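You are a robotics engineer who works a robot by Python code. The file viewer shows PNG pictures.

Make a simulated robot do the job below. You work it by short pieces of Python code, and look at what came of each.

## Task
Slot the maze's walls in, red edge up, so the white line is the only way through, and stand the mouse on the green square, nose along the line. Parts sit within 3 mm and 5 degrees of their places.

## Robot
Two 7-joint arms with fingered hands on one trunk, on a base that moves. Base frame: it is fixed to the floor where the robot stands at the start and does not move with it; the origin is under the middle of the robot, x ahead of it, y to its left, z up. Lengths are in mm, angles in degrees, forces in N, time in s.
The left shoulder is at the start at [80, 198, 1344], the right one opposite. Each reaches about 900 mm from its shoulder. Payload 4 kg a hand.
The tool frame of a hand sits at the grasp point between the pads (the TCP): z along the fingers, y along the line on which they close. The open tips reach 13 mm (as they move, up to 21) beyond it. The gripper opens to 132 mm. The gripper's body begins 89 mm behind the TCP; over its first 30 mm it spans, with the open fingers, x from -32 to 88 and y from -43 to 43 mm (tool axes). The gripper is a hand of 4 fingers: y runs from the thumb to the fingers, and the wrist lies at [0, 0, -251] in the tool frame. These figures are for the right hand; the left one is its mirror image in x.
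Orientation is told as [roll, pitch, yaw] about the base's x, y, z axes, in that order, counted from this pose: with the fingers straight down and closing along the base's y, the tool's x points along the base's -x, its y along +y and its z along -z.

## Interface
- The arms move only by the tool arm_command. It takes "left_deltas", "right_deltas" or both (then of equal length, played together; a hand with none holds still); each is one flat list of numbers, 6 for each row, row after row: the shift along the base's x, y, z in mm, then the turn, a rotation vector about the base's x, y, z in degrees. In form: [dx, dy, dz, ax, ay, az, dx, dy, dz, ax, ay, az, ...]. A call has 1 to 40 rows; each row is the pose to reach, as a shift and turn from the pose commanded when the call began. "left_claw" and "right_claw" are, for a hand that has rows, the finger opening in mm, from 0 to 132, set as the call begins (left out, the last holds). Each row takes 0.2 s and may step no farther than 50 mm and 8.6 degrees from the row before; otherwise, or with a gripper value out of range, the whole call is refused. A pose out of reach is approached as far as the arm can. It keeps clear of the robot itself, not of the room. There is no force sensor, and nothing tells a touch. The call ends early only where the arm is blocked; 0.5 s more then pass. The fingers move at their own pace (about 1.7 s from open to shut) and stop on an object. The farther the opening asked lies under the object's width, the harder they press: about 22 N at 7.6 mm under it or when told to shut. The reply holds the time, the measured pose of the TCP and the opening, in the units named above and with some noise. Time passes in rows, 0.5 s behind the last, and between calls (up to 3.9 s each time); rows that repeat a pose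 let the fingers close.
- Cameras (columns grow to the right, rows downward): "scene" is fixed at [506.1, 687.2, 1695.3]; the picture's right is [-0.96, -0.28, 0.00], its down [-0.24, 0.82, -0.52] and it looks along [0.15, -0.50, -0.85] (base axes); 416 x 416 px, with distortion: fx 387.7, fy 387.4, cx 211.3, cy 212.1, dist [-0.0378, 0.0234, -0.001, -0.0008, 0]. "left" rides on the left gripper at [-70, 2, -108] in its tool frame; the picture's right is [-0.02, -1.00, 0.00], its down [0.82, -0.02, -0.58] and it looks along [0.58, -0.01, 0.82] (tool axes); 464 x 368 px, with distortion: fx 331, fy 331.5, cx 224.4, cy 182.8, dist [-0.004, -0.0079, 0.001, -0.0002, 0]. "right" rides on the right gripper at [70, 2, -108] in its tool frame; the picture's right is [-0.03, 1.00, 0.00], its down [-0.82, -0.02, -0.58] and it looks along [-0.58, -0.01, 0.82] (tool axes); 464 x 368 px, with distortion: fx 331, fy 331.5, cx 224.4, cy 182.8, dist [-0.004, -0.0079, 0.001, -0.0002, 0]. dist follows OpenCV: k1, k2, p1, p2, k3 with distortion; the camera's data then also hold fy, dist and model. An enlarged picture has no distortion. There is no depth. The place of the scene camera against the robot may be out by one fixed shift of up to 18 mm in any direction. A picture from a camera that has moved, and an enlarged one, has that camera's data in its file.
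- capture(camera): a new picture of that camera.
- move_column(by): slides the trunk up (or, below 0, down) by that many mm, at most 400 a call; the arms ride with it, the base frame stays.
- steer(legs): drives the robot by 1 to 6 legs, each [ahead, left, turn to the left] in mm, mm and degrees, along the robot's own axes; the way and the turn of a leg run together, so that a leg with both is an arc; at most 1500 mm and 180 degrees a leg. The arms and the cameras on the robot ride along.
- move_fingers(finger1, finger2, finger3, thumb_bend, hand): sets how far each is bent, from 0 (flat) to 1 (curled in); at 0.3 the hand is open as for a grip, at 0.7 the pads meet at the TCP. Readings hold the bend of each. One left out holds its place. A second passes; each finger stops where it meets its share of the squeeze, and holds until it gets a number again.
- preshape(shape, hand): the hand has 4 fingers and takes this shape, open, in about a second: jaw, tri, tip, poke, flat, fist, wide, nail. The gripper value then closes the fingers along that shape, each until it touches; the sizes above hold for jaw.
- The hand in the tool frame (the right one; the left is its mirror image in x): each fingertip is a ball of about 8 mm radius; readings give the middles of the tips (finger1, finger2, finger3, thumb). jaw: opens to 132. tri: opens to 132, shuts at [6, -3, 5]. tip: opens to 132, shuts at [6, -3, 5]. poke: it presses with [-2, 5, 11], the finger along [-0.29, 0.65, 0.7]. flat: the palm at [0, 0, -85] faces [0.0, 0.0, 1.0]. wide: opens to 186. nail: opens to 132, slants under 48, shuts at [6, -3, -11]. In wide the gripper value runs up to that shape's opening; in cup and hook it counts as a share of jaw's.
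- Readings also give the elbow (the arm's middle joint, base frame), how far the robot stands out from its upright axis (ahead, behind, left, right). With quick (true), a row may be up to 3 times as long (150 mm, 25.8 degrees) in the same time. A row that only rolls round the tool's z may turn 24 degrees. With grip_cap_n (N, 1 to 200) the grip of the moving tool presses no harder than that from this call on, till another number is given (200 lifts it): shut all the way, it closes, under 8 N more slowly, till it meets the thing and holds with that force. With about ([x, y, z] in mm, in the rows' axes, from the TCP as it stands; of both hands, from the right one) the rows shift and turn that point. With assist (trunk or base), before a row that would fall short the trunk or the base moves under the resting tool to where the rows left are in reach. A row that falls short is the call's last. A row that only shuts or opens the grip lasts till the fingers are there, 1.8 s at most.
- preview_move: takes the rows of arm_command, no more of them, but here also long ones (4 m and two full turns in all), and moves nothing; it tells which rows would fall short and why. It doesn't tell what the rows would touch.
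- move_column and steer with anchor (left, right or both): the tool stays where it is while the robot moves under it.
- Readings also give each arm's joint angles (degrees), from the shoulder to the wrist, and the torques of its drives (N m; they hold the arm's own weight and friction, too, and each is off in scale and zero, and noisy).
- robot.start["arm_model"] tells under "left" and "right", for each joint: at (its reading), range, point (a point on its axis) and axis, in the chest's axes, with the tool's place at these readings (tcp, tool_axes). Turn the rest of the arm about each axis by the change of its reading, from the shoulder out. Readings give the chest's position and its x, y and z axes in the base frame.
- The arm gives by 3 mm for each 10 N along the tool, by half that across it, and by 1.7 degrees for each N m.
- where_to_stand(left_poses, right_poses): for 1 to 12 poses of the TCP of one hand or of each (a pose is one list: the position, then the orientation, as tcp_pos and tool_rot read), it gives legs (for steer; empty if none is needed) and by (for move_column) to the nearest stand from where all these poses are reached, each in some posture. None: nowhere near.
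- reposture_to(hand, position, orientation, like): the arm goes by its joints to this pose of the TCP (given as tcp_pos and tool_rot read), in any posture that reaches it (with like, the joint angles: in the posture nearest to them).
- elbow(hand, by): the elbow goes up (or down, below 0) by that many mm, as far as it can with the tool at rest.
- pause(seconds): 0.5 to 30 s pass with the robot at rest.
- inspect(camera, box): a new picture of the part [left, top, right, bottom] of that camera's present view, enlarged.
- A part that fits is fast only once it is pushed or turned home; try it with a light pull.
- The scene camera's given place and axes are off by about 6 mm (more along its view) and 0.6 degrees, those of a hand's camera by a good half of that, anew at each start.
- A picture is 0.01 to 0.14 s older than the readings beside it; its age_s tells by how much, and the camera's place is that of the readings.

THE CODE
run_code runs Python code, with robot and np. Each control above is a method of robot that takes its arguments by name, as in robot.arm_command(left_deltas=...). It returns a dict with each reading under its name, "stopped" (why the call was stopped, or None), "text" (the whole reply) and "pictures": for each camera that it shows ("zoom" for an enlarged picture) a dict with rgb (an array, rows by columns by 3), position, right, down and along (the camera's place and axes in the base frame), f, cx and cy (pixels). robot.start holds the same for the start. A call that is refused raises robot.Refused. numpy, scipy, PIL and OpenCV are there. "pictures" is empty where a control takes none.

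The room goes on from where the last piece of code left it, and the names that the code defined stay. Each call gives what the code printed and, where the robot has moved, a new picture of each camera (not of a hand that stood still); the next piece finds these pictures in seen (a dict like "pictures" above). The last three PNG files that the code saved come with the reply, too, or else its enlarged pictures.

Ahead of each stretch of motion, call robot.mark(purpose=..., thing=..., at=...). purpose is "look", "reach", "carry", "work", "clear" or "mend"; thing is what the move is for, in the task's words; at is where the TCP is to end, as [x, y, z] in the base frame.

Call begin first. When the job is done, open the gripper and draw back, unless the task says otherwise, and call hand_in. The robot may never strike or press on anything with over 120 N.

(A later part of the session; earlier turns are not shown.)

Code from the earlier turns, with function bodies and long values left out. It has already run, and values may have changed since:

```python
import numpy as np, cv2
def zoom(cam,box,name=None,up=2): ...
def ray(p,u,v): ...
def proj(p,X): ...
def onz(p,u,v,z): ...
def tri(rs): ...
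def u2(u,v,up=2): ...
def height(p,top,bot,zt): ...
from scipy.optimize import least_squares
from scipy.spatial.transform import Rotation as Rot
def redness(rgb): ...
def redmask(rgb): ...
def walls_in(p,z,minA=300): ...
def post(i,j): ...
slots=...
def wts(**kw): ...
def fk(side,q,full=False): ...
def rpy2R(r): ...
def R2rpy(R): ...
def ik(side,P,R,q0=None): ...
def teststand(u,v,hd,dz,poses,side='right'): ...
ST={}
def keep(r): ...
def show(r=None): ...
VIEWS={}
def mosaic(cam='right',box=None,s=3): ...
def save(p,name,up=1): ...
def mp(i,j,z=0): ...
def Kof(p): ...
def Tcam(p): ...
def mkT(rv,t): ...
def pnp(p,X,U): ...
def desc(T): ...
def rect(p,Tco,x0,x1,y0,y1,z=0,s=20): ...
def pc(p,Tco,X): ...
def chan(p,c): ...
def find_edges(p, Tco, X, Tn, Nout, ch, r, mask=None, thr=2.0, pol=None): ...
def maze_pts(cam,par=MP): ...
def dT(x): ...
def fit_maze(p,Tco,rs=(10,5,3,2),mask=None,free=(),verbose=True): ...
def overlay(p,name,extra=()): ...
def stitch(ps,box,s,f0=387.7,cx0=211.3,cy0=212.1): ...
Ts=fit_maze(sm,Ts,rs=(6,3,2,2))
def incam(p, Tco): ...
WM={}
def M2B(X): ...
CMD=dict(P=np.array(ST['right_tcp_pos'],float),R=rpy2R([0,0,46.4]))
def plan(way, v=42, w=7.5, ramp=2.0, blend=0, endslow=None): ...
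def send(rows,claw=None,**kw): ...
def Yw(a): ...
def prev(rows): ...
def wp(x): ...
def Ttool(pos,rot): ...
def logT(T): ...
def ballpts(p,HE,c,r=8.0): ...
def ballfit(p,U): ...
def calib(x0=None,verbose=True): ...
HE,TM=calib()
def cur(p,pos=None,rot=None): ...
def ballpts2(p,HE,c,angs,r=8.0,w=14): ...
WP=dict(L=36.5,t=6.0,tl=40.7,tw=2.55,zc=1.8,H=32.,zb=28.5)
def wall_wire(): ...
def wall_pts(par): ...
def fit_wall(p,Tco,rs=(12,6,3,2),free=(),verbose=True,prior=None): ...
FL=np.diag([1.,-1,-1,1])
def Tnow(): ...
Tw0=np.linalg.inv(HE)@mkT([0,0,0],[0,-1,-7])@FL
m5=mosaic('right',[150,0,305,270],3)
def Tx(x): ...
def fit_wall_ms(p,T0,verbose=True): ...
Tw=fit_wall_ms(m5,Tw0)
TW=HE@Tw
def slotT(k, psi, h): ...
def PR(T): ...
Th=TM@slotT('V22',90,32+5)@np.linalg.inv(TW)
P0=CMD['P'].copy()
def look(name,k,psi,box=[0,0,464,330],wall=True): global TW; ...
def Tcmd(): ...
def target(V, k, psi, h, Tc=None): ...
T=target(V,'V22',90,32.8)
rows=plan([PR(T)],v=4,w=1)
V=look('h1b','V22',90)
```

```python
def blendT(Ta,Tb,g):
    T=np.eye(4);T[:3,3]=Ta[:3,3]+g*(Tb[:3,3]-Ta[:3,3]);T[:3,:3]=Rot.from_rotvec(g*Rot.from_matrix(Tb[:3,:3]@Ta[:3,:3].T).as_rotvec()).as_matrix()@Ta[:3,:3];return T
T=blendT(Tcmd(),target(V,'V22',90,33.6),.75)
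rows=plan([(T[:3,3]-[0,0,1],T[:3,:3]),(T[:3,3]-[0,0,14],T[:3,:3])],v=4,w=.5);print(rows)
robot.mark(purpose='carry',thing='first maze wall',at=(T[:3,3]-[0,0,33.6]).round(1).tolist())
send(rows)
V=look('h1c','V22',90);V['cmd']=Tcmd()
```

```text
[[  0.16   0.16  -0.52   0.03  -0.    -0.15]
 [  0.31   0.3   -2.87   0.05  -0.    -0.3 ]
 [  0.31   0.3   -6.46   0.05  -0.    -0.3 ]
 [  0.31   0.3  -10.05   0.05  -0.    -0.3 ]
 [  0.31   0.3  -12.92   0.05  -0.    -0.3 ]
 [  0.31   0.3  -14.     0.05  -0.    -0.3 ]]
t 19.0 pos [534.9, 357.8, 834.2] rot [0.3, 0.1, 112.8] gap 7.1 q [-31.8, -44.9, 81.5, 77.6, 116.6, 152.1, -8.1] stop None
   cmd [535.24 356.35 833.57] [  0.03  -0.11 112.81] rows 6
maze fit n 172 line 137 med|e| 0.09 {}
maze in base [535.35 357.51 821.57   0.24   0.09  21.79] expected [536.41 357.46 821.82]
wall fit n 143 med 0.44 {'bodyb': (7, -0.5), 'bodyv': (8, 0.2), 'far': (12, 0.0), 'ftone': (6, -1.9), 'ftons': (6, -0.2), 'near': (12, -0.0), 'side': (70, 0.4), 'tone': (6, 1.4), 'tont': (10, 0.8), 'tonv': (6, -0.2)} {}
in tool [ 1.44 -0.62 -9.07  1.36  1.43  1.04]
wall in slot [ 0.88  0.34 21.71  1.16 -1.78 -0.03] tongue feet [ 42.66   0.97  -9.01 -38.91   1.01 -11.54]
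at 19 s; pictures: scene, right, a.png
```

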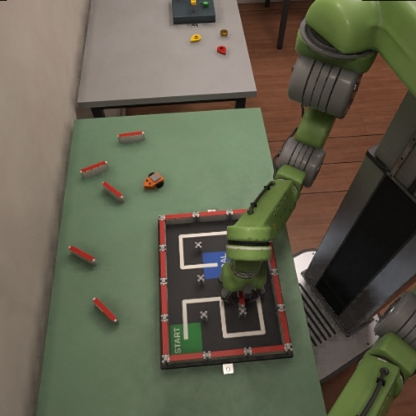

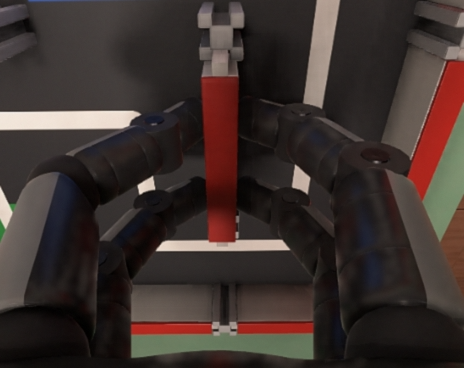

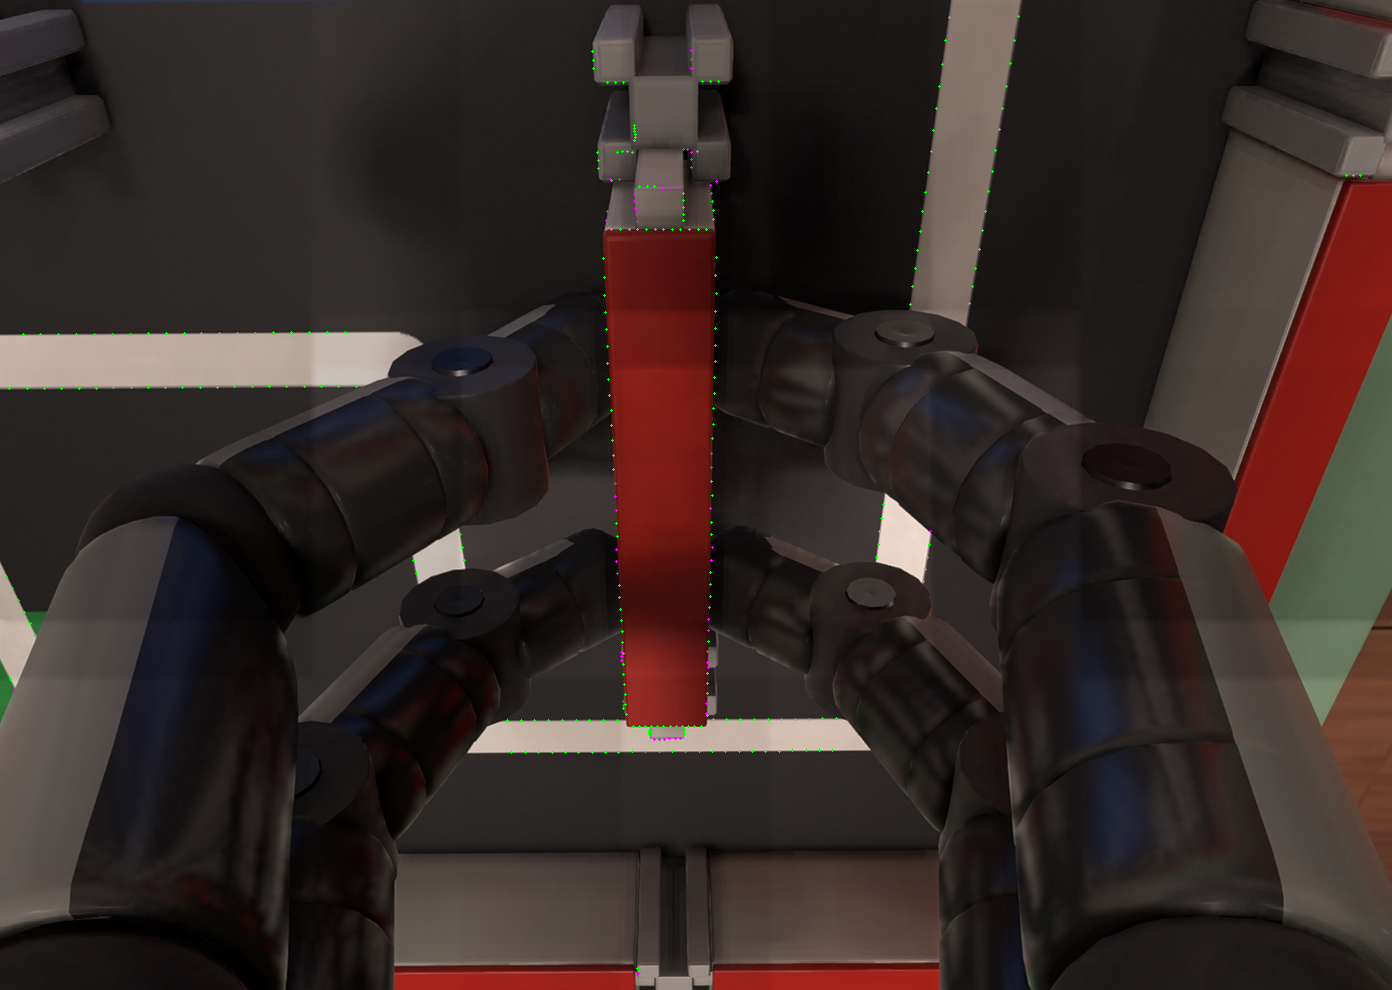

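```python
TW=HE@VIEWS['h1b']['Tw']
def fit_top(p,T0,verbose=True):
    T=T0
    for r in(12,6,3,2):
        X,Tn,N,ch,pol,tag=wall_pts(WP);U,n,ok=find_edges(p,T,X,Tn,N,ch,r,thr=1.5,pol=pol);ok&=np.isin(tag,['side','far','near'])
        x0=logT(np.linalg.inv(T0)@T)
        f=lambda x:np.r_[((pc(p,T0@dT(x),X[ok])-U[ok])*n[ok]).sum(1)]
        s=least_squares(lambda y:f(np.array([y[0],y[1],y[2],0,0,y[3]])),x0[[0,1,2,5]],loss='cauchy',f_scale=max(.5,r/4));y=s.x
        T=T0@dT(np.array([y[0],y[1],y[2],0,0,y[3]]))
    p['_dbg']=p.get('_dbg',[])+[(U[ok],s.fun)]
    return T
def seat(name,k,psi):
    m=mosaic('right',[0,0,464,330],3)
    Tcm=fit_maze(m,np.linalg.inv(Tnow()@HE)@TM,rs=(24,12,6,3,2));VIEWS[name]=dict(pic=m,pos=ST['right_tcp_pos'],rot=ST['right_tool_rot'],Tcm=Tcm,cmd=Tcmd())
    Tw=fit_top(m,np.linalg.inv(HE)@TW);VIEWS[name]['Tw']=Tw
    print('slip in hand',logT(np.linalg.inv(TW)@HE@Tw),'wall in slot',desc(np.linalg.inv(Tcm@slotT(k,psi,0))@Tw));overlay(m,'a');return VIEWS[name]
print(desc(np.linalg.inv(V['Tcm']@slotT('V22',90,0))@fit_top(V['pic'],np.linalg.inv(HE)@TW)))
tq=np.array(ST['right_joint torques'])
rows=plan([(CMD['P']-[0,0,22.5],CMD['R'])],v=6,endslow=3)
robot.mark(purpose='work',thing='first maze wall',at=(CMD['P']-[0,0,20.5]).round(1).tolist())
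send(rows);print(np.array(ST['right_joint torques'])-tq)
V=seat('s1','V22',90)
```

```text
[ 0.28  0.39 20.01 -0.11 -0.09 -0.06]
t 20.3 pos [534.3, 358.2, 814.0] rot [0.1, 0.0, 112.5] gap 6.5 q [-32.0, -42.6, 75.4, 80.1, 119.6, 148.4, -4.8] stop None
   cmd [535.24 356.35 811.07] [  0.03  -0.11 112.81] rows 6
[-0.73 -0.85 -2.8  -1.63  0.53  0.4   0.02]
maze fit n 167 line 128 med|e| 0.15 {}
slip in hand [-0.  0. -0.  0. -0. -0.] wall in slot [ 0.31 -0.57  0.21  0.05 -0.02 -0.14]
at 20 s; pictures: scene, right, a.png
```

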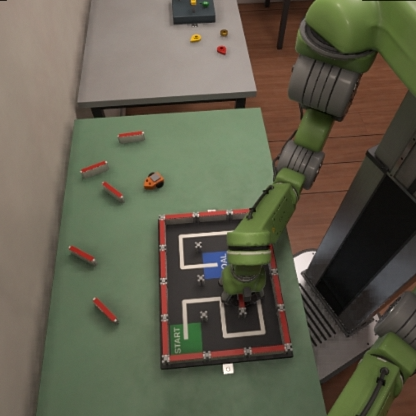

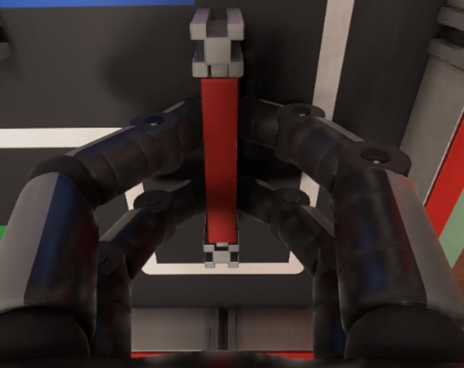

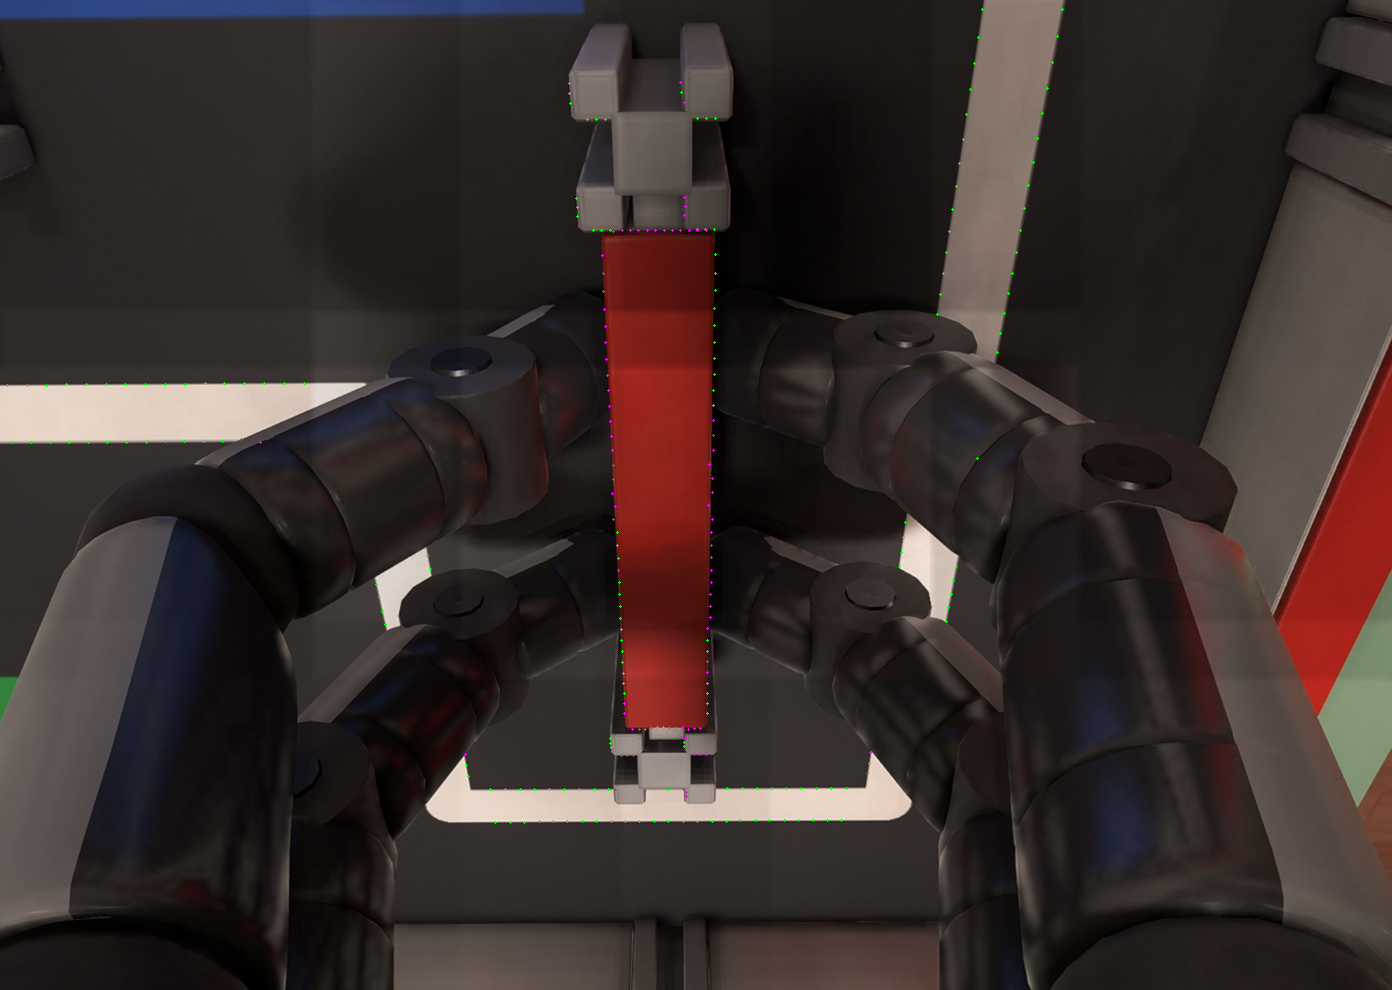

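```python
def fit_top(p,T0,verbose=True):
    y=np.zeros(4);mk=lambda y:T0@dT(np.array([y[0],y[1],y[2],0,0,y[3]]))
    for r in(12,6,3,2):
        X,Tn,N,ch,pol,tag=wall_pts(WP)
        hid=(np.linalg.inv(p['_slot'])@mk(y))[2,3]<3 if '_slot' in p else False
        if hid: X[tag=='near',2]=-.5
        U,n,ok=find_edges(p,mk(y),X,Tn,N,ch,r,thr=1.5,pol=pol);ok&=np.isin(tag,['side','far','near'])
        s=least_squares(lambda d:((pc(p,mk(y+d),X[ok])-U[ok])*n[ok]).sum(1),np.zeros(4),loss='cauchy',f_scale=max(.5,r/4));y=y+s.x
    p['_dbg']=p.get('_dbg',[])+[(U[ok],s.fun)]
    return mk(y)
def seat(name,k,psi):
    m=mosaic('right',[0,0,464,330],3)
    Tcm=fit_maze(m,np.linalg.inv(Tnow()@HE)@TM,rs=(24,12,6,3,2));VIEWS[name]=dict(pic=m,pos=ST['right_tcp_pos'],rot=ST['right_tool_rot'],Tcm=Tcm,cmd=Tcmd())
    m['_slot']=Tcm@slotT(k,psi,0)
    Tw=fit_top(m,np.linalg.inv(HE)@TW);VIEWS[name]['Tw']=Tw
    print('slip in hand',logT(np.linalg.inv(TW)@HE@Tw),'wall in slot',desc(np.linalg.inv(m['_slot'])@Tw));overlay(m,'a');return VIEWS[name]
V['pic']['_slot']=V['Tcm']@slotT('V22',90,0)
print(desc(np.linalg.inv(V['pic']['_slot'])@fit_top(V['pic'],np.linalg.inv(HE)@TW)))
robot.mark(purpose='work',thing='first maze wall',at=(CMD['P']+[0,0,4.5]).round(1).tolist())
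send([[0,0,2.5,0,0,0],[0,0,4.5,0,0,0]]);print(np.array(ST['right_joint torques'])-tq)
V=seat('s1p','V22',90)
```

```text
[ 0.66 -0.54  1.11  0.05 -0.02 -0.15]
t 21.0 pos [533.9, 358.4, 816.6] rot [0.1, 0.1, 112.5] gap 6.5 q [-32.2, -42.8, 75.8, 80.0, 119.2, 148.7, -5.0] stop None
   cmd [535.24 356.35 815.57] [  0.03  -0.11 112.81] rows 2
[-0.66  0.81 -0.21  0.48  0.53  0.52 -0.01]
maze fit n 166 line 126 med|e| 0.15 {}
slip in hand [ 0.5   0.2   0.58  0.   -0.    0.16] wall in slot [ 0.75 -0.42  2.    0.07 -0.07  0.01]
at 21 s; pictures: scene, a.png
```

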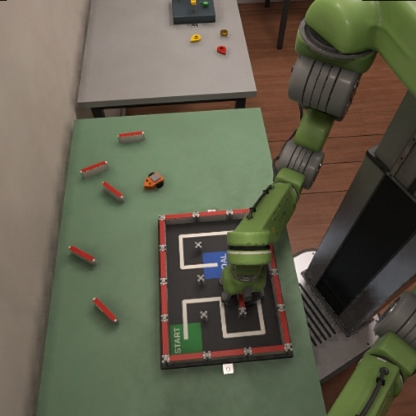

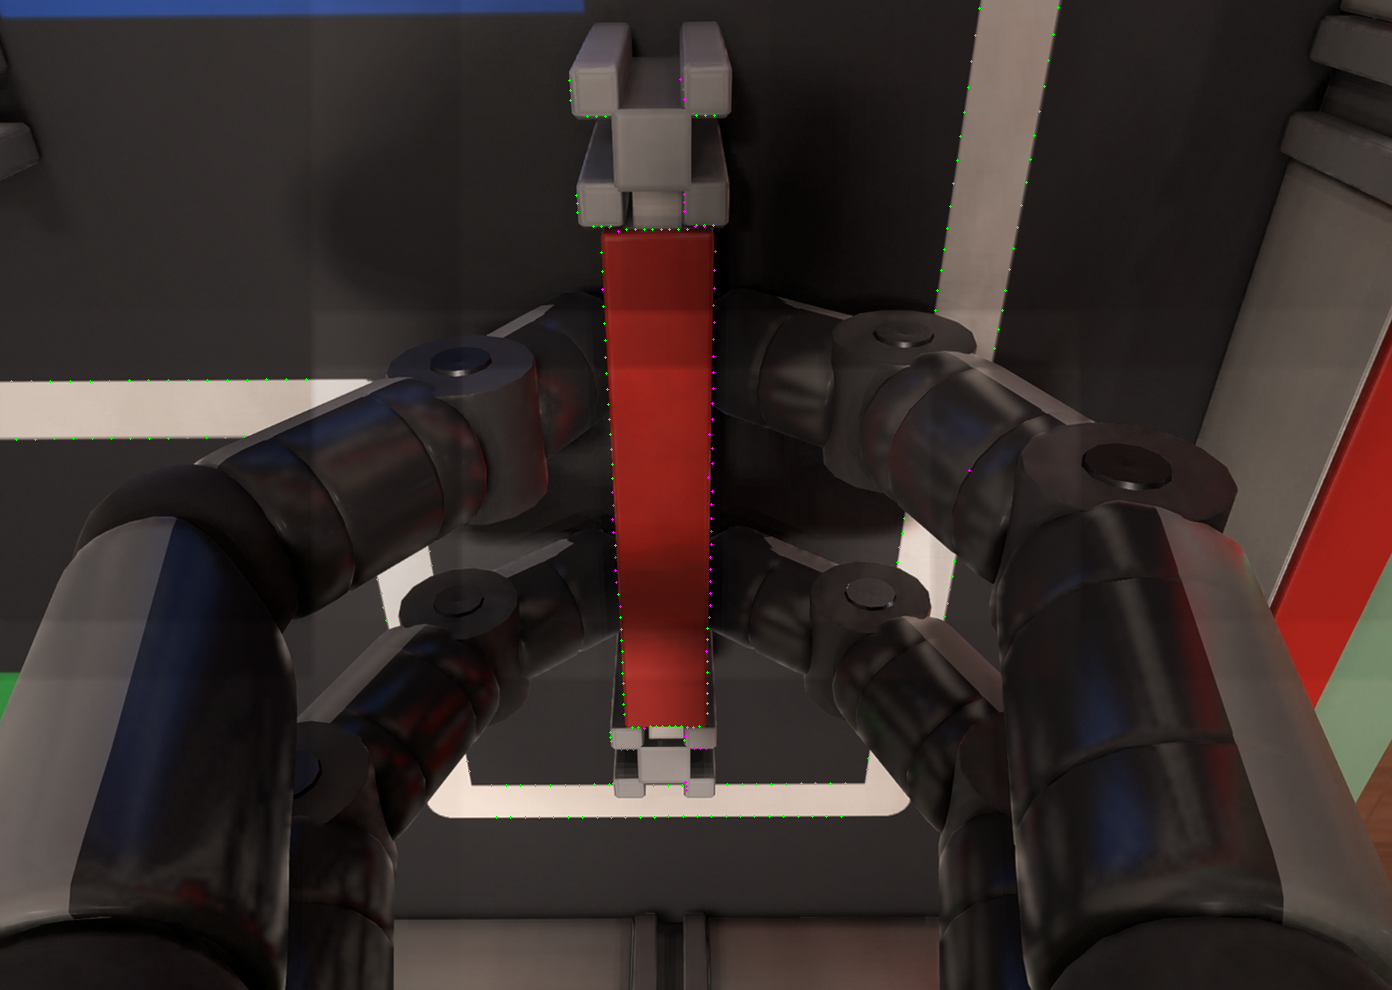

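```python
robot.mark(purpose='work',thing='first maze wall',at=(CMD['P']-[0,0,3]).round(1).tolist())
send([[0,0,-3,0,0,0],[0,0,-6.5,0,0,0],[0,0,-8.5,0,0,0]]);print(np.array(ST['right_joint torques'])-tq)
V=seat('s1q','V22',90)
for k in('h1','h1b','h1c','s1','s1p','s1q'):
    v=VIEWS[k];print(k,'tool in maze',desc(np.linalg.inv(HE@v['Tcm']))[:3],'cmd z',v['cmd'][2,3].round(2))
```

```text
t 21.9 pos [535.3, 358.6, 813.9] rot [-0.1, -0.2, 112.6] gap 7.6 q [-31.9, -42.3, 74.7, 80.5, 119.9, 148.0, -4.6] stop None
   cmd [535.24 356.35 807.07] [  0.03  -0.11 112.81] rows 3
[-0.52 -2.57 -5.48 -4.4   0.43  0.19 -0.01]
maze fit n 170 line 132 med|e| 0.14 {}
slip in hand [ 0.37  0.12  1.23  0.   -0.    0.2 ] wall in slot [ 0.57 -0.4   0.86  0.23  0.19  0.08]
h1 tool in maze [  90.44 -132.44   29.81] cmd z 852.0
h1b tool in maze [  88.76 -134.44   26.21] cmd z 847.57
h1c tool in maze [  89.67 -134.51   12.63] cmd z 833.57
s1 tool in maze [  88.73 -134.53   -7.18] cmd z 811.07
s1p tool in maze [  88.68 -134.47   -5.97] cmd z 815.57
s1q tool in maze [  88.8  -134.39   -7.75] cmd z 807.07
at 22 s; pictures: scene, a.png
```

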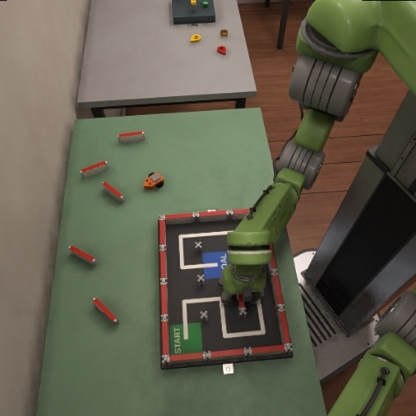

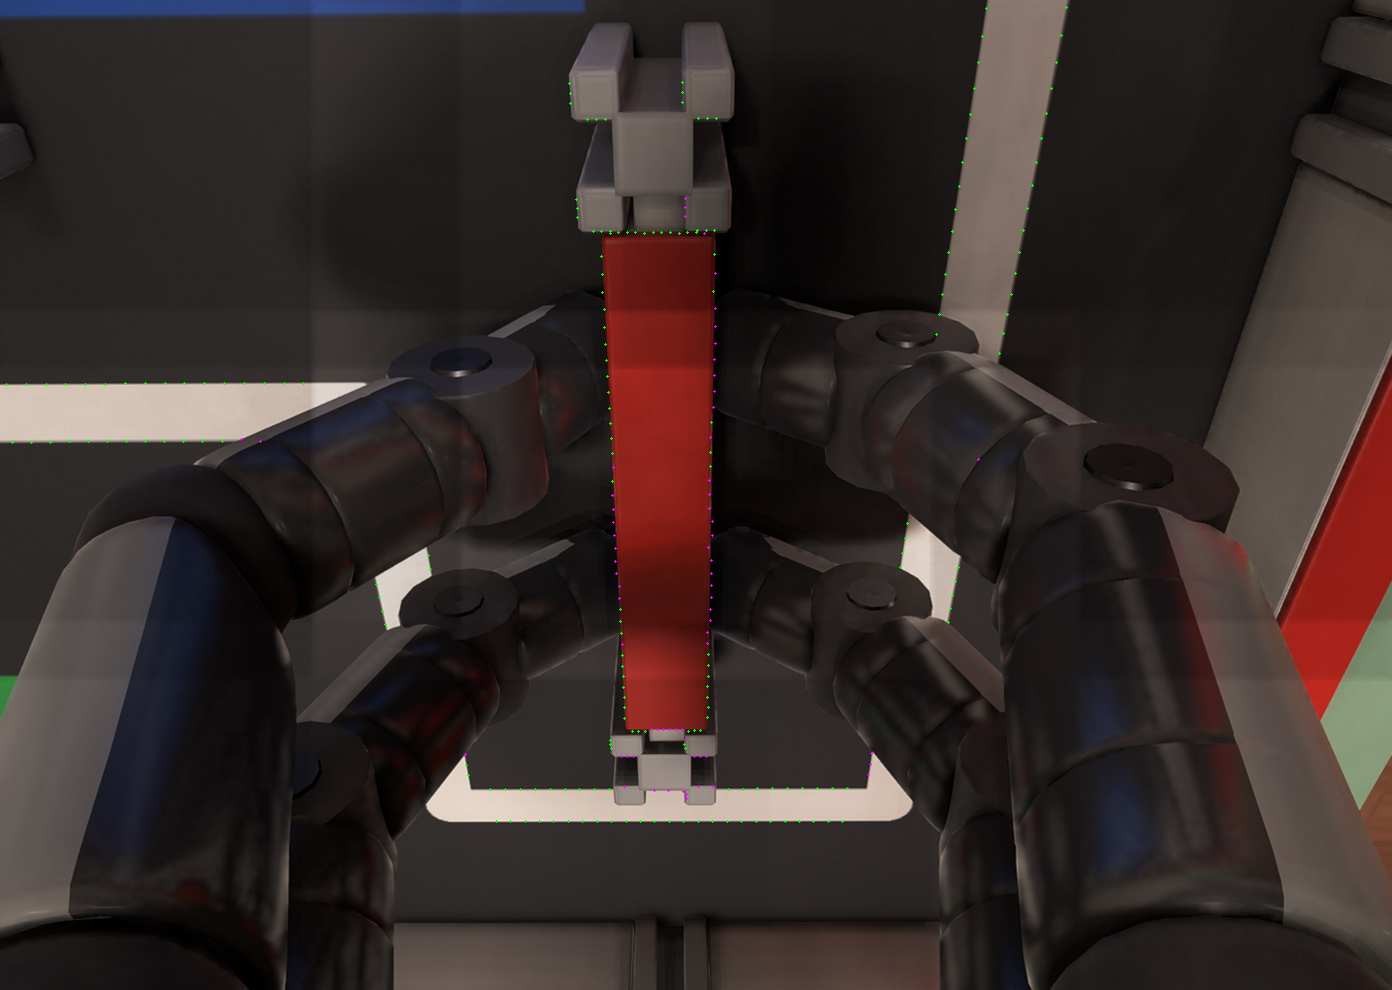

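```python
HEold=HE.copy()
HE,TM=calib()
def scene_walls():
    s2=mosaic('scene',[55,115,195,335],4);out=[]
    for w in walls_in(incam(s2,Ts),-12.2,300):
        if w[0][0]>285 or w[0][1]<-385: out.append(w);print(w[0][:2],round(w[1],1),w[2],M2B(w[0]))
    for w in out:
        for k in WM:
            if np.linalg.norm(WM[k][0]-w[0])<3 and w[2][0]>70: WM[k]=w
    return out
ws=scene_walls()
MY=desc(TM)[5]
def wallB(k,psi_near):
    y=WM[k][1]+MY;y+=180*round((psi_near-y)/180);return M2B(WM[k][0]),y
def leave(unload,dest,yaw,via=None,zc=862):
    # unload, let go, rise and go on to above the next part
    P0=CMD['P'].copy();R0_=CMD['R'].copy();first=np.array([[0,0,unload*.75,0,0,0],[0,0,unload,0,0,0]])
    CMD['P']=P0+[0,0,unload]
    way=[(np.r_[P0[:2],zc],R0_)]
    if via is not None:
        way.append((np.r_[via,zc],Yw((R2rpy(R0_)[2]+yaw)/2)))
    way.append((dest,Yw(yaw)))
    rows=plan(way,blend=28 if via is None else 45,ramp=2.5);CMD['P']=P0;rows[:,2]+=unload
    return np.r_[first,rows]
PD,yD=wallB('D',157);print(PD,yD)
rows=leave(6.5,PD+[0,0,32],yD);print(rows[:,:3]+CMD['P']);prev(rows)
```

```text
calib [  1.55   3.08  -5.4    0.48  -0.    -0.25 402.07 449.12 822.75  21.8    7.94] rms 0.47
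[ 361.8 -675.6] 4.8 [72.57 12.87] [988.92 -43.77 810.55]
[ 467.07 -557.41] 21.8 [72.74 12.79] [1042.76  105.06  810.55]
[ 408.41 -470.38] 135.4 [73.14 12.27] [955.97 164.07 810.55]
[ 477.92 -277.8 ] 146.8 [73.1  12.22] [948.97 368.7  810.55]
[ 411.31 -125.71] 132.9 [73.06 12.16] [830.65 485.17 810.55]
[955.97 164.07 810.55] 157.23548290306832
[[535.24 356.35 811.94]
 [535.24 356.35 813.57]
 [535.24 356.35 824.48]
 [538.55 354.83 850.39]
 [570.71 340.14 860.36]
 [606.12 323.95 858.72]
 [641.53 307.77 857.09]
 [676.94 291.59 855.45]
 [712.35 275.41 853.81]
 [747.76 259.23 852.17]
 [783.17 243.04 850.54]
 [818.58 226.86 848.9 ]
 [853.99 210.68 847.26]
 [889.4  194.5  845.62]
 [924.81 178.31 843.99]
 [947.47 167.96 842.94]
 [955.97 164.07 842.55]]
right hand would fall short: row 10 (row 10: the arm would meet the robot's body; short by 22.0 mm and 2.0 degrees; another posture of the arm reaches the last pose; with assist the robot looks for a place from which the rows are in reach)
at 22 s; pictures: scene, 202_zoom.png, 203_zoom.png, 204_zoom.png
```

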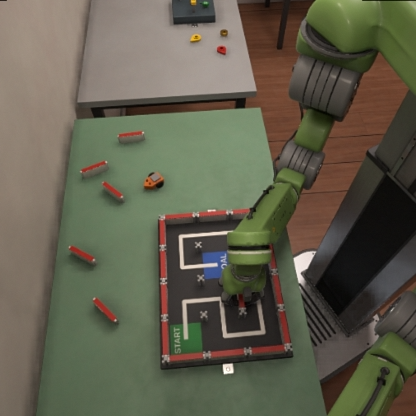

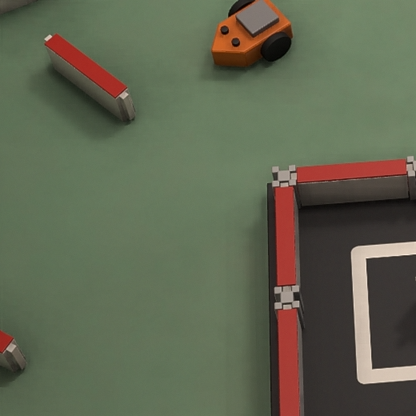

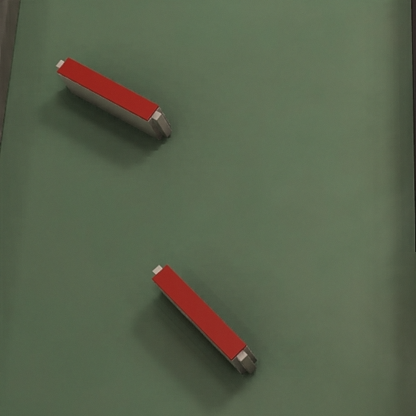

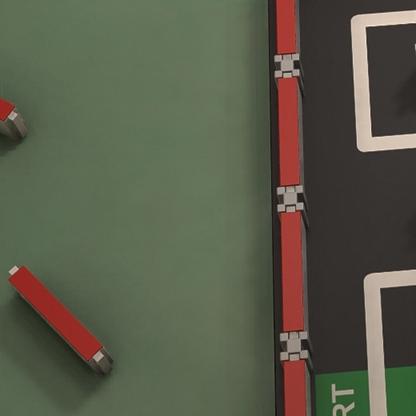

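```python
def try_leave(unload,dest,yaw,vias):
    for via in vias:
        rows=leave(unload,dest,yaw,via)
        if prev(rows): print('via',via);return rows
def go_leave(rows,thing,nxt,at):
    robot.mark(purpose='clear',thing=thing,at=(CMD['P']+rows[3,:3]).round(1).tolist())
    return send(rows,claw=30)
rows=try_leave(6.5,PD+[0,0,32],yD,[[780,280],[790,300],[800,320]]);print(rows[:,:3]+CMD['P'])
```

```text
every row is in reach
via [780, 280]
[[535.24 356.35 811.94]
 [535.24 356.35 813.57]
 [535.24 356.35 824.54]
 [540.67 354.65 850.1 ]
 [574.52 344.09 862.  ]
 [611.92 332.43 862.  ]
 [649.32 320.76 862.  ]
 [686.71 309.1  862.  ]
 [724.11 297.43 862.  ]
 [761.18 284.81 861.66]
 [796.49 268.01 859.82]
 [829.58 247.34 856.52]
 [862.15 225.88 852.92]
 [894.73 204.42 849.32]
 [927.3  182.96 845.72]
 [948.15 169.22 843.41]
 [955.97 164.07 842.55]]
at 22 s; pictures: scene
```

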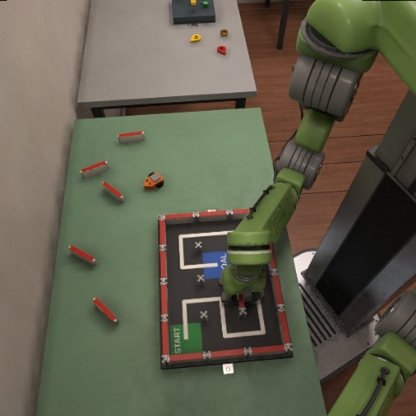

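```python
def release(unload,thing,zc=858):
    P0=CMD['P'].copy();d=zc-P0[2]
    zs=[unload*.75,unload,unload+.25*(d-unload),unload+.75*(d-unload),d]
    robot.mark(purpose='clear',thing=thing,at=np.r_[P0[:2],zc].round(1).tolist())
    send([[0,0,z,0,0,0] for z in zs],claw=30)
def check(name,k,psi):
    m=mosaic('right',[0,0,464,330],3)
    Tcm=fit_maze(m,np.linalg.inv(Tnow()@HE)@TM,rs=(24,12,6,3,2));VIEWS[name]=dict(pic=m,pos=ST['right_tcp_pos'],rot=ST['right_tool_rot'],Tcm=Tcm,cmd=Tcmd())
    m['_slot']=Tcm@slotT(k,psi,0);Tw=fit_top(m,m['_slot']);print('released wall in slot',desc(np.linalg.inv(m['_slot'])@Tw));overlay(m,'c')
def reach(dest,yaw,vias,thing,at,zv=860):
    for via in vias:
        way=[(dest,Yw(yaw))]
        if via is not None:
            a=np.linalg.norm(CMD['P'][:2]-via);b=np.linalg.norm(dest[:2]-via);y0=R2rpy(CMD['R'])[2]
            way=[(np.r_[via,zv],Yw(y0+(yaw-y0)*a/(a+b)))]+way
        rows=plan(way,blend=100,ramp=2.2)
        if prev(rows):
            robot.mark(purpose='reach',thing=thing,at=np.round(at,1).tolist());send(rows);return True
    print('NO PATH');return False
def find_wall(name,P,y):
    m=mosaic('right',[150,0,305,330],3)
    Tcb=np.linalg.inv(Tnow()@HE);T0=Tcb@mkT([0,0,np.radians(y+180)],P)
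    T=fit_top(m,T0);m['_dbg']=[]
    T=fit_wall(m,T,rs=(4,3,2));overlay(m,'b');VIEWS[name]=dict(pic=m,pos=ST['right_tcp_pos'],rot=ST['right_tool_rot'],Tw=T,cmd=Tcmd())
    print('wall in tool',desc(HE@T@FL),'base',desc(Tnow()@HE@T),'by cmd',desc(Tcmd()@HE@T));return T
release(6.5,'first maze wall');check('c1','V22',90)
if reach(PD+[0,0,30],yD,[[780,280],[790,300],[800,320]],'second maze wall',PD-[0,0,7]): Tf=find_wall('f2',PD,yD)
```

```text
t 23.2 pos [533.4, 355.6, 857.8] rot [0.0, 0.0, 112.7] gap 30.0 q [-31.9, -48.3, 88.2, 76.0, 112.8, 156.3, -11.8] stop None
   cmd [535.24 356.35 858.  ] [  0.03  -0.11 112.81] rows 5
maze fit n 259 line 170 med|e| 0.12 {}
released wall in slot [-0.03 -0.4   1.42  0.    0.   -0.13]
every row is in reach
t 26.5 pos [956.6, 161.8, 839.9] rot [-0.1, 0.0, 156.7] gap 30.7 q [34.5, 5.6, 70.7, 28.5, 131.7, 132.2, -103.4] stop None
   cmd [955.97 164.07 840.55] [  0.     0.   157.24] rows 14
wall fit n 167 med 0.16 {'bodyb': (7, 0.8), 'bodyv': (18, -0.0), 'far': (12, 0.0), 'ftone': (6, 0.0), 'ftons': (6, 0.3), 'near': (12, 0.1), 'side': (70, -0.1), 'tonb': (8, -0.1), 'tone': (6, -0.5), 'tont': (10, -0.1), 'tonv': (12, -0.5)} {}
wall in tool [-1.24 -0.72 28.16 -0.26  0.4  -0.44] base [955.76 162.99 811.74  -0.16  -0.4  -22.86] by cmd [955.1  165.21 812.38  -0.26  -0.4  -22.32]
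at 26 s; pictures: scene, right, c.png, b.png
```

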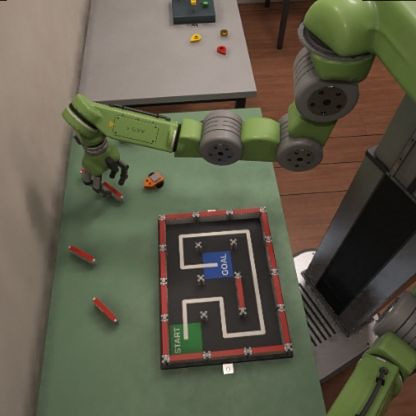

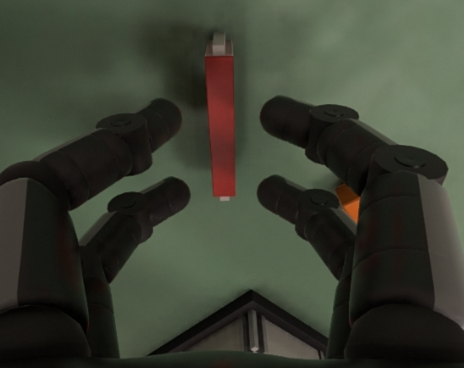

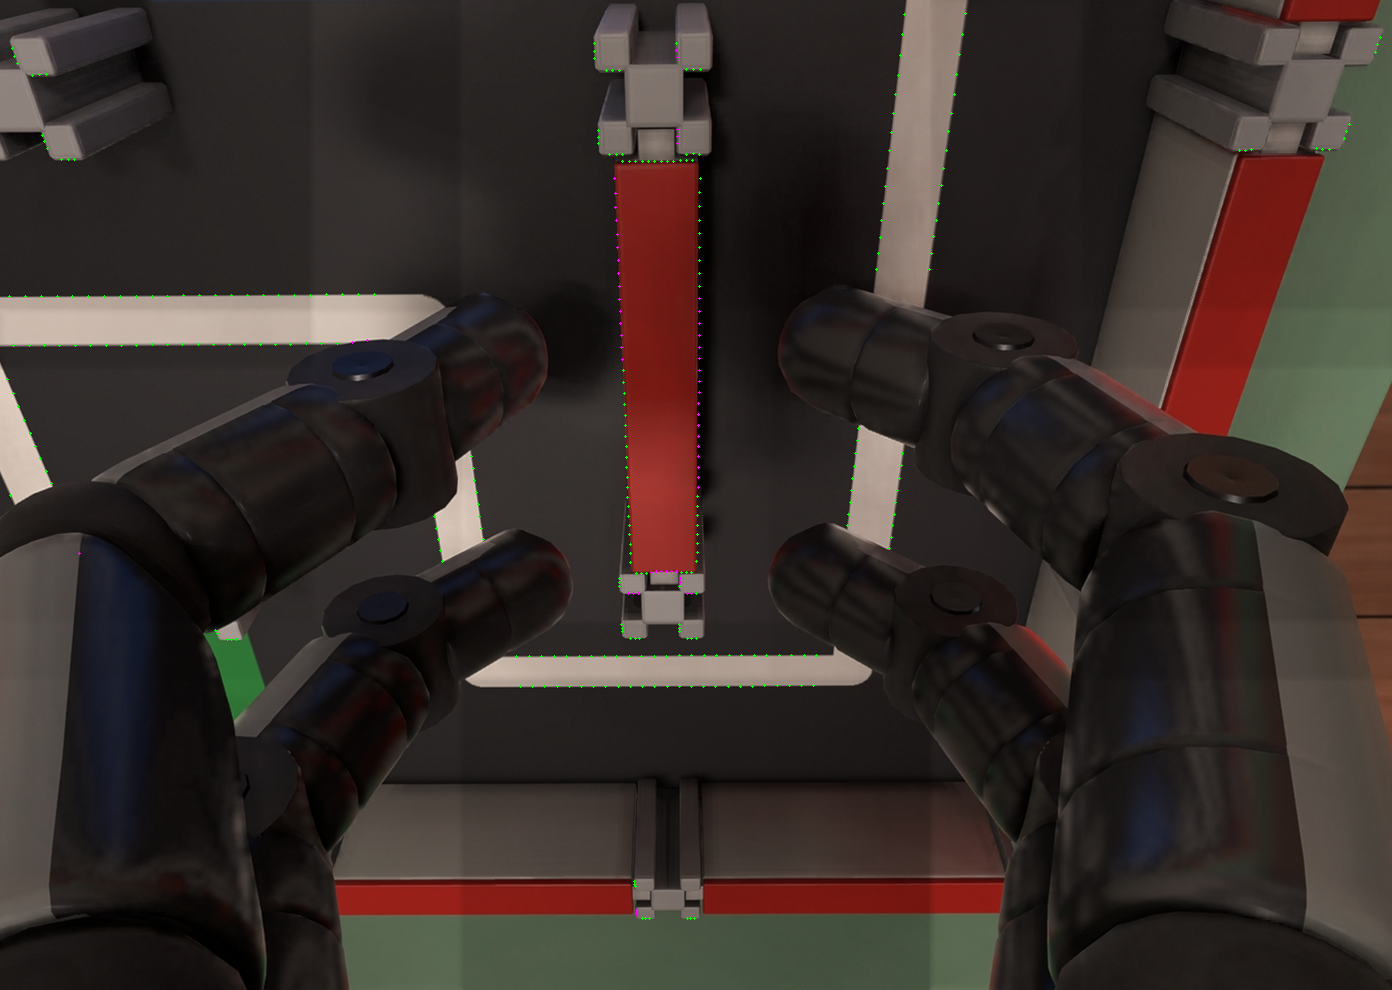

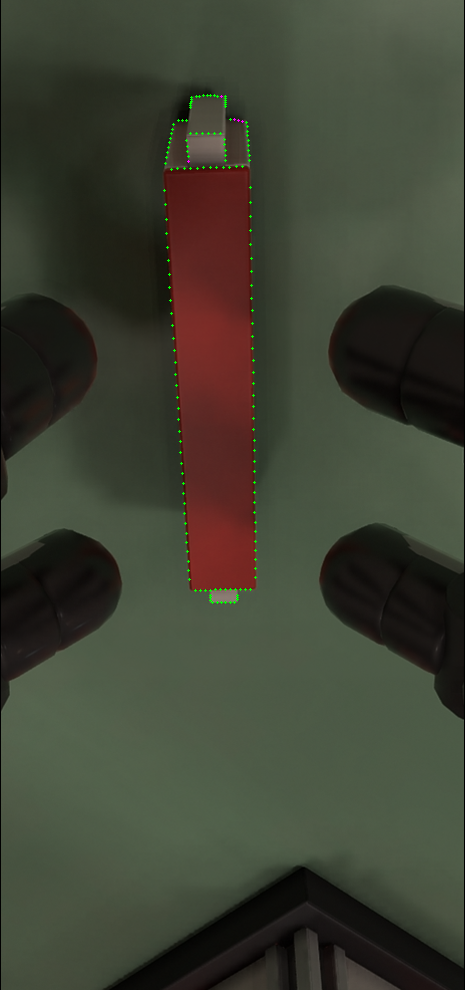

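```python
def grasp(Tf,thing,name):
    global TW
    Tb=Tcmd()@HE@Tf;d=desc(Tb);y0=R2rpy(CMD['R'])[2];y=d[5]+180;y+=360*round((y0-y)/360)
    G=d[:3]-[0,0,7.5]
    rows=plan([(G+[0,0,22],Yw(y)),(G,Yw(y))],v=16,blend=8,endslow=2.5)
    robot.mark(purpose='reach',thing=thing,at=G.round(1).tolist())
    send(rows);send([[0]*6],claw=0)
    m=mosaic('right',[150,0,305,270],3);m['_dbg']=[]
    Tw=fit_wall_ms(m,np.linalg.inv(HE)@mkT([0,0,0],[0,0,-7.5])@FL);TW=HE@Tw;print('in tool',desc(TW@FL));overlay(m,'b')
def carry_rows(k,psi,vias,h=36):
    Th=TM@slotT(k,psi,h)@np.linalg.inv(TW);P0=CMD['P'].copy();y0=R2rpy(CMD['R'])[2];y1=R2rpy(Th[:3,:3])[2];y1+=360*round((y0-y1)/360)
    for via in vias:
        way=[(np.r_[P0[:2],876],CMD['R'])]
        if via is not None:
            a=np.linalg.norm(P0[:2]-via);b=np.linalg.norm(Th[:2,3]-via);way.append((np.r_[via,878],Yw(y0+(y1-y0)*a/(a+b))))
        rows=plan(way+[(Th[:3,3]+[0,0,24],Th[:3,:3]),PR(Th)],blend=45,endslow=3.5)
        if prev(rows): print('via',via);return rows,Th
    return None,Th
grasp(Tf,'second maze wall','g2')
rows,Th=carry_rows('V21',90,[[780,270],[780,300],[780,330]]);print(rows[:,:3]+CMD['P'])
```

```text
t 28.5 pos [954.8, 166.5, 807.0] rot [-0.1, -0.1, 157.3] gap 30.7 q [33.9, 5.2, 65.6, 30.8, 135.1, 127.0, -100.0] stop None
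   cmd [955.1  165.21 804.88] [  0.     0.   157.68] rows 5
t 30.1 pos [954.7, 166.5, 806.7] rot [0.0, -0.1, 157.1] gap 9.6 q [33.9, 5.2, 65.6, 30.8, 135.1, 127.0, -100.0] stop None
   cmd [955.1  165.21 804.88] [  0.     0.   157.68] rows 1
wall fit n 167 med 0.33 {'bodyb': (8, 0.7), 'bodyv': (18, 0.2), 'far': (12, 0.2), 'ftone': (6, -0.3), 'ftons': (6, 0.4), 'near': (12, 0.3), 'side': (69, -0.3), 'tonb': (8, -0.2), 'tone': (6, -0.6), 'tont': (10, 0.0), 'tonv': (12, -0.4)} {}
in tool [ 2.08 -0.63 -6.8   0.17  0.34 -0.82]
every row is in reach
via [780, 270]
[[955.1  165.21 818.42]
 [952.54 166.74 850.99]
 [928.58 181.09 874.92]
 [895.47 200.9  876.68]
 [862.28 220.76 877.06]
 [829.08 240.63 877.44]
 [794.94 258.73 877.74]
 [757.75 269.07 877.73]
 [719.18 271.54 877.42]
 [680.5  272.52 877.04]
 [641.83 273.51 876.67]
 [603.15 274.49 876.3 ]
 [574.77 275.21 873.88]
 [567.83 275.38 858.59]
 [567.83 275.38 851.96]]
at 30 s; pictures: scene, right, b.png
```

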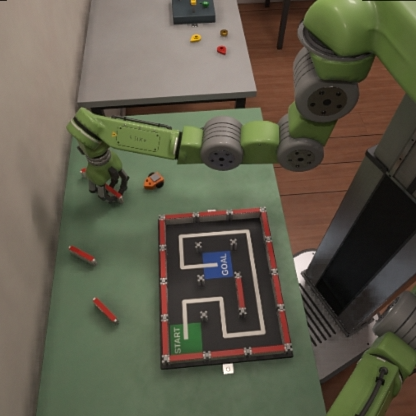

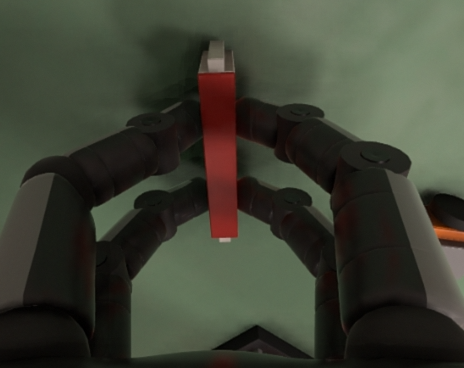

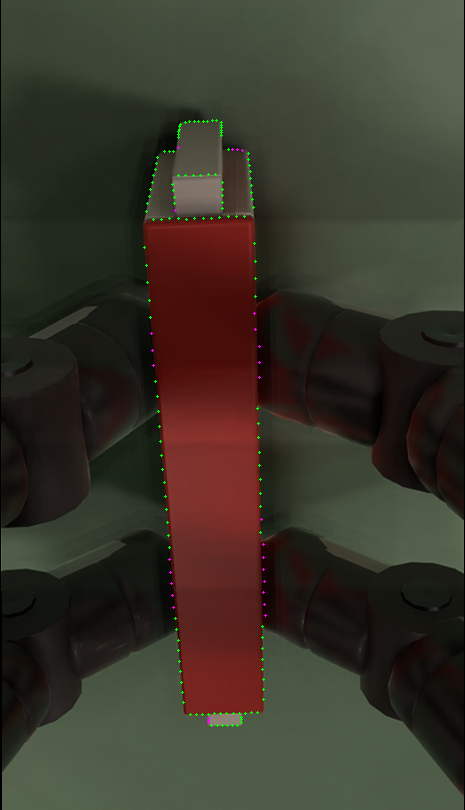

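```python
def carry(rows,Th,thing,name,k,psi):
    robot.mark(purpose='carry',thing=thing,at=(Th[:3,3]-[0,0,36]).round(1).tolist())
    send(rows);V=look(name,k,psi);V['cmd']=Tcmd();return V
V=carry(rows,Th,'second maze wall','h2','V21',90)
```

```text
t 33.7 pos [569.5, 277.8, 852.9] rot [0.2, -0.1, 110.7] gap 9.6 q [-19.7, -61.3, 83.0, 95.4, 109.3, 160.3, -25.5] stop None
   cmd [567.83 275.38 851.96] [  0.18  -0.34 110.98] rows 15
maze fit n 286 line 221 med|e| 0.24 {}
maze in base [570.17 274.36 822.51   0.04  -0.02  21.81] expected [569.2  273.64 822.75]
wall fit n 165 med 0.29 {'bodyb': (8, 0.3), 'bodyv': (18, 0.3), 'far': (9, 0.4), 'ftone': (6, -0.1), 'ftons': (6, -0.2), 'near': (12, 0.1), 'side': (70, -0.2), 'tonb': (8, -0.6), 'tone': (6, -0.3), 'tont': (10, 0.5), 'tonv': (12, -0.1)} {}
in tool [ 1.91 -0.64 -6.58  0.37  0.27 -0.69]
wall in slot [-1.53  1.3  36.96  0.15 -0.21 -0.42] tongue feet [ 39.38   1.08   5.11 -42.22   1.68   4.81]
at 34 s; pictures: scene, right, a.png
```

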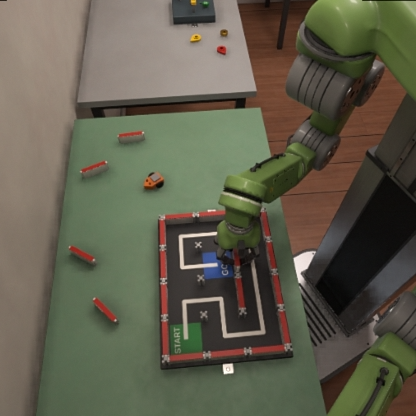

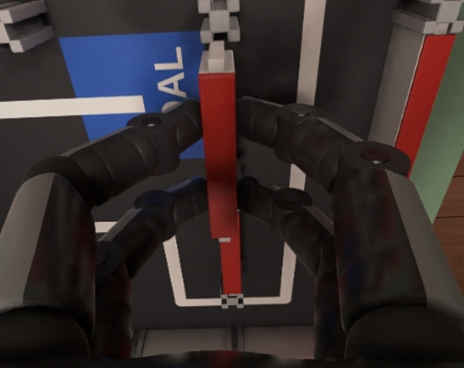

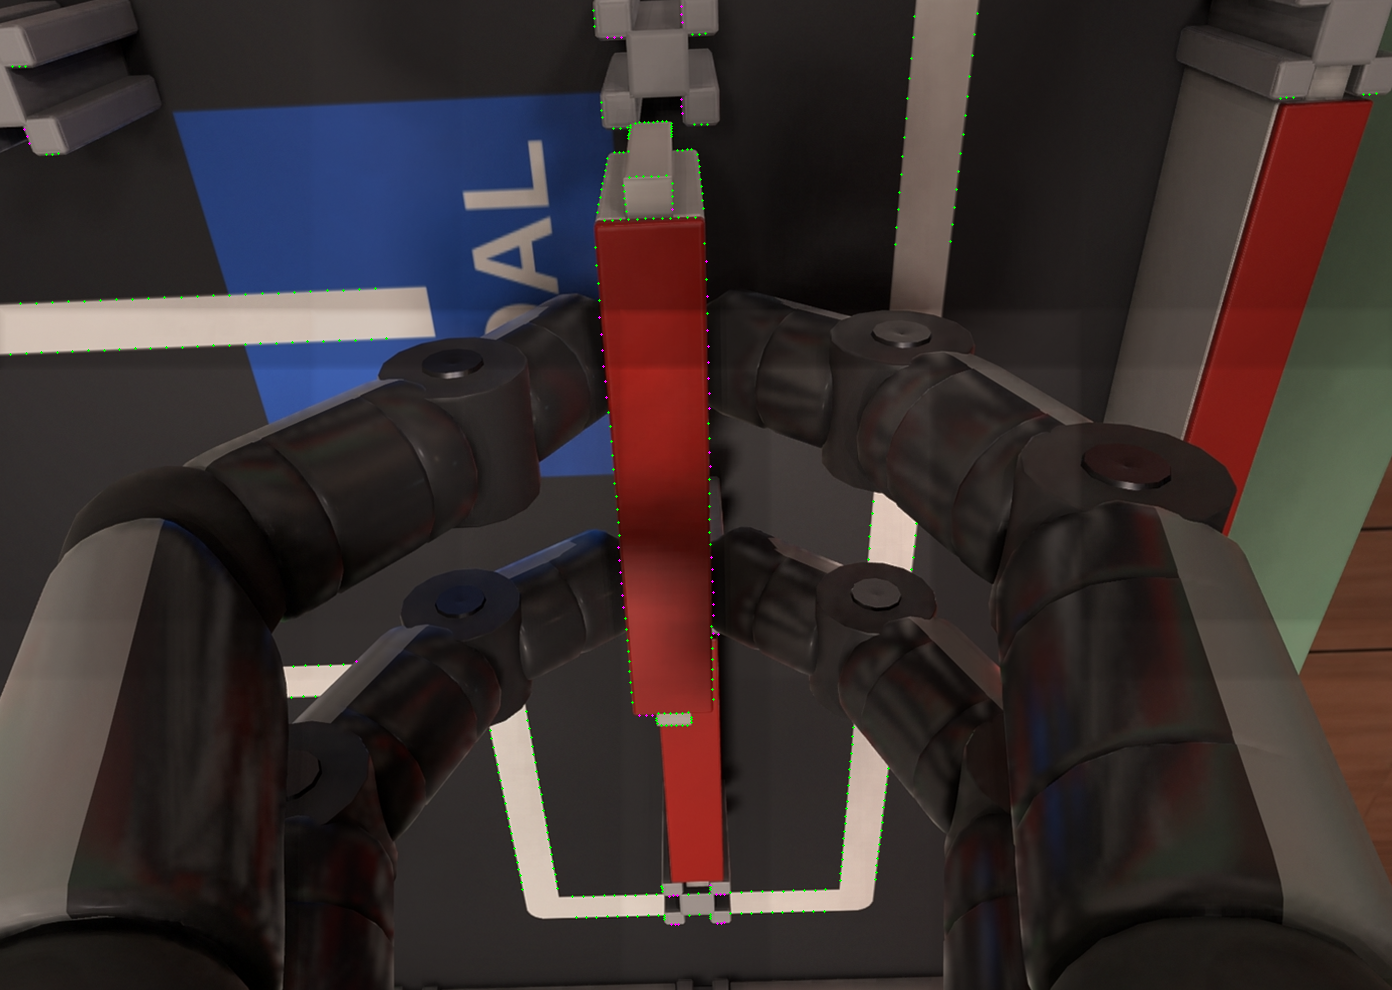

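```python
def enter(V,k,psi,name,h=25.5):
    h0=(np.linalg.inv(V['Tcm']@slotT(k,psi,0))@V['Tw'])[2,3]
    T=target(V,k,psi,h0);D=np.r_[T[:3,3]-CMD['P'],np.degrees(Rot.from_matrix(T[:3,:3]@CMD['R'].T).as_rotvec())]*.92;D[2]=0
    dz=h0-h;z=lambda a:np.array([0,0,-a,0,0,0])
    g=max(h0-33.5,0)
    rows=[D*.6+z(g*.4),D+z(g),D+z(g+(dz-g)*.35),D+z(g+(dz-g)*.75),D+z(dz)]
    send(rows);return seat(name,k,psi)
tq=np.array(ST['right_joint torques'])
V=enter(V,'V21',90,'e2');print(np.array(ST['right_joint torques'])-tq)
```

```text
t 35.7 pos [566.6, 275.0, 841.6] rot [0.1, -0.6, 111.2] gap 9.6 q [-19.3, -59.4, 77.9, 98.4, 111.6, 158.3, -24.3] stop None
   cmd [567.22 273.63 840.5 ] [  0.32  -0.52 111.37] rows 5
maze fit n 273 line 223 med|e| 0.14 {}
slip in hand [-0.11  0.    0.07 -0.   -0.   -0.18] wall in slot [ 0.68 -0.6  26.1   0.16  0.27 -0.04]
[ 0.33 -1.34 -2.07 -0.67 -0.25 -0.17  0.03]
at 36 s; pictures: scene, right, a.png
```

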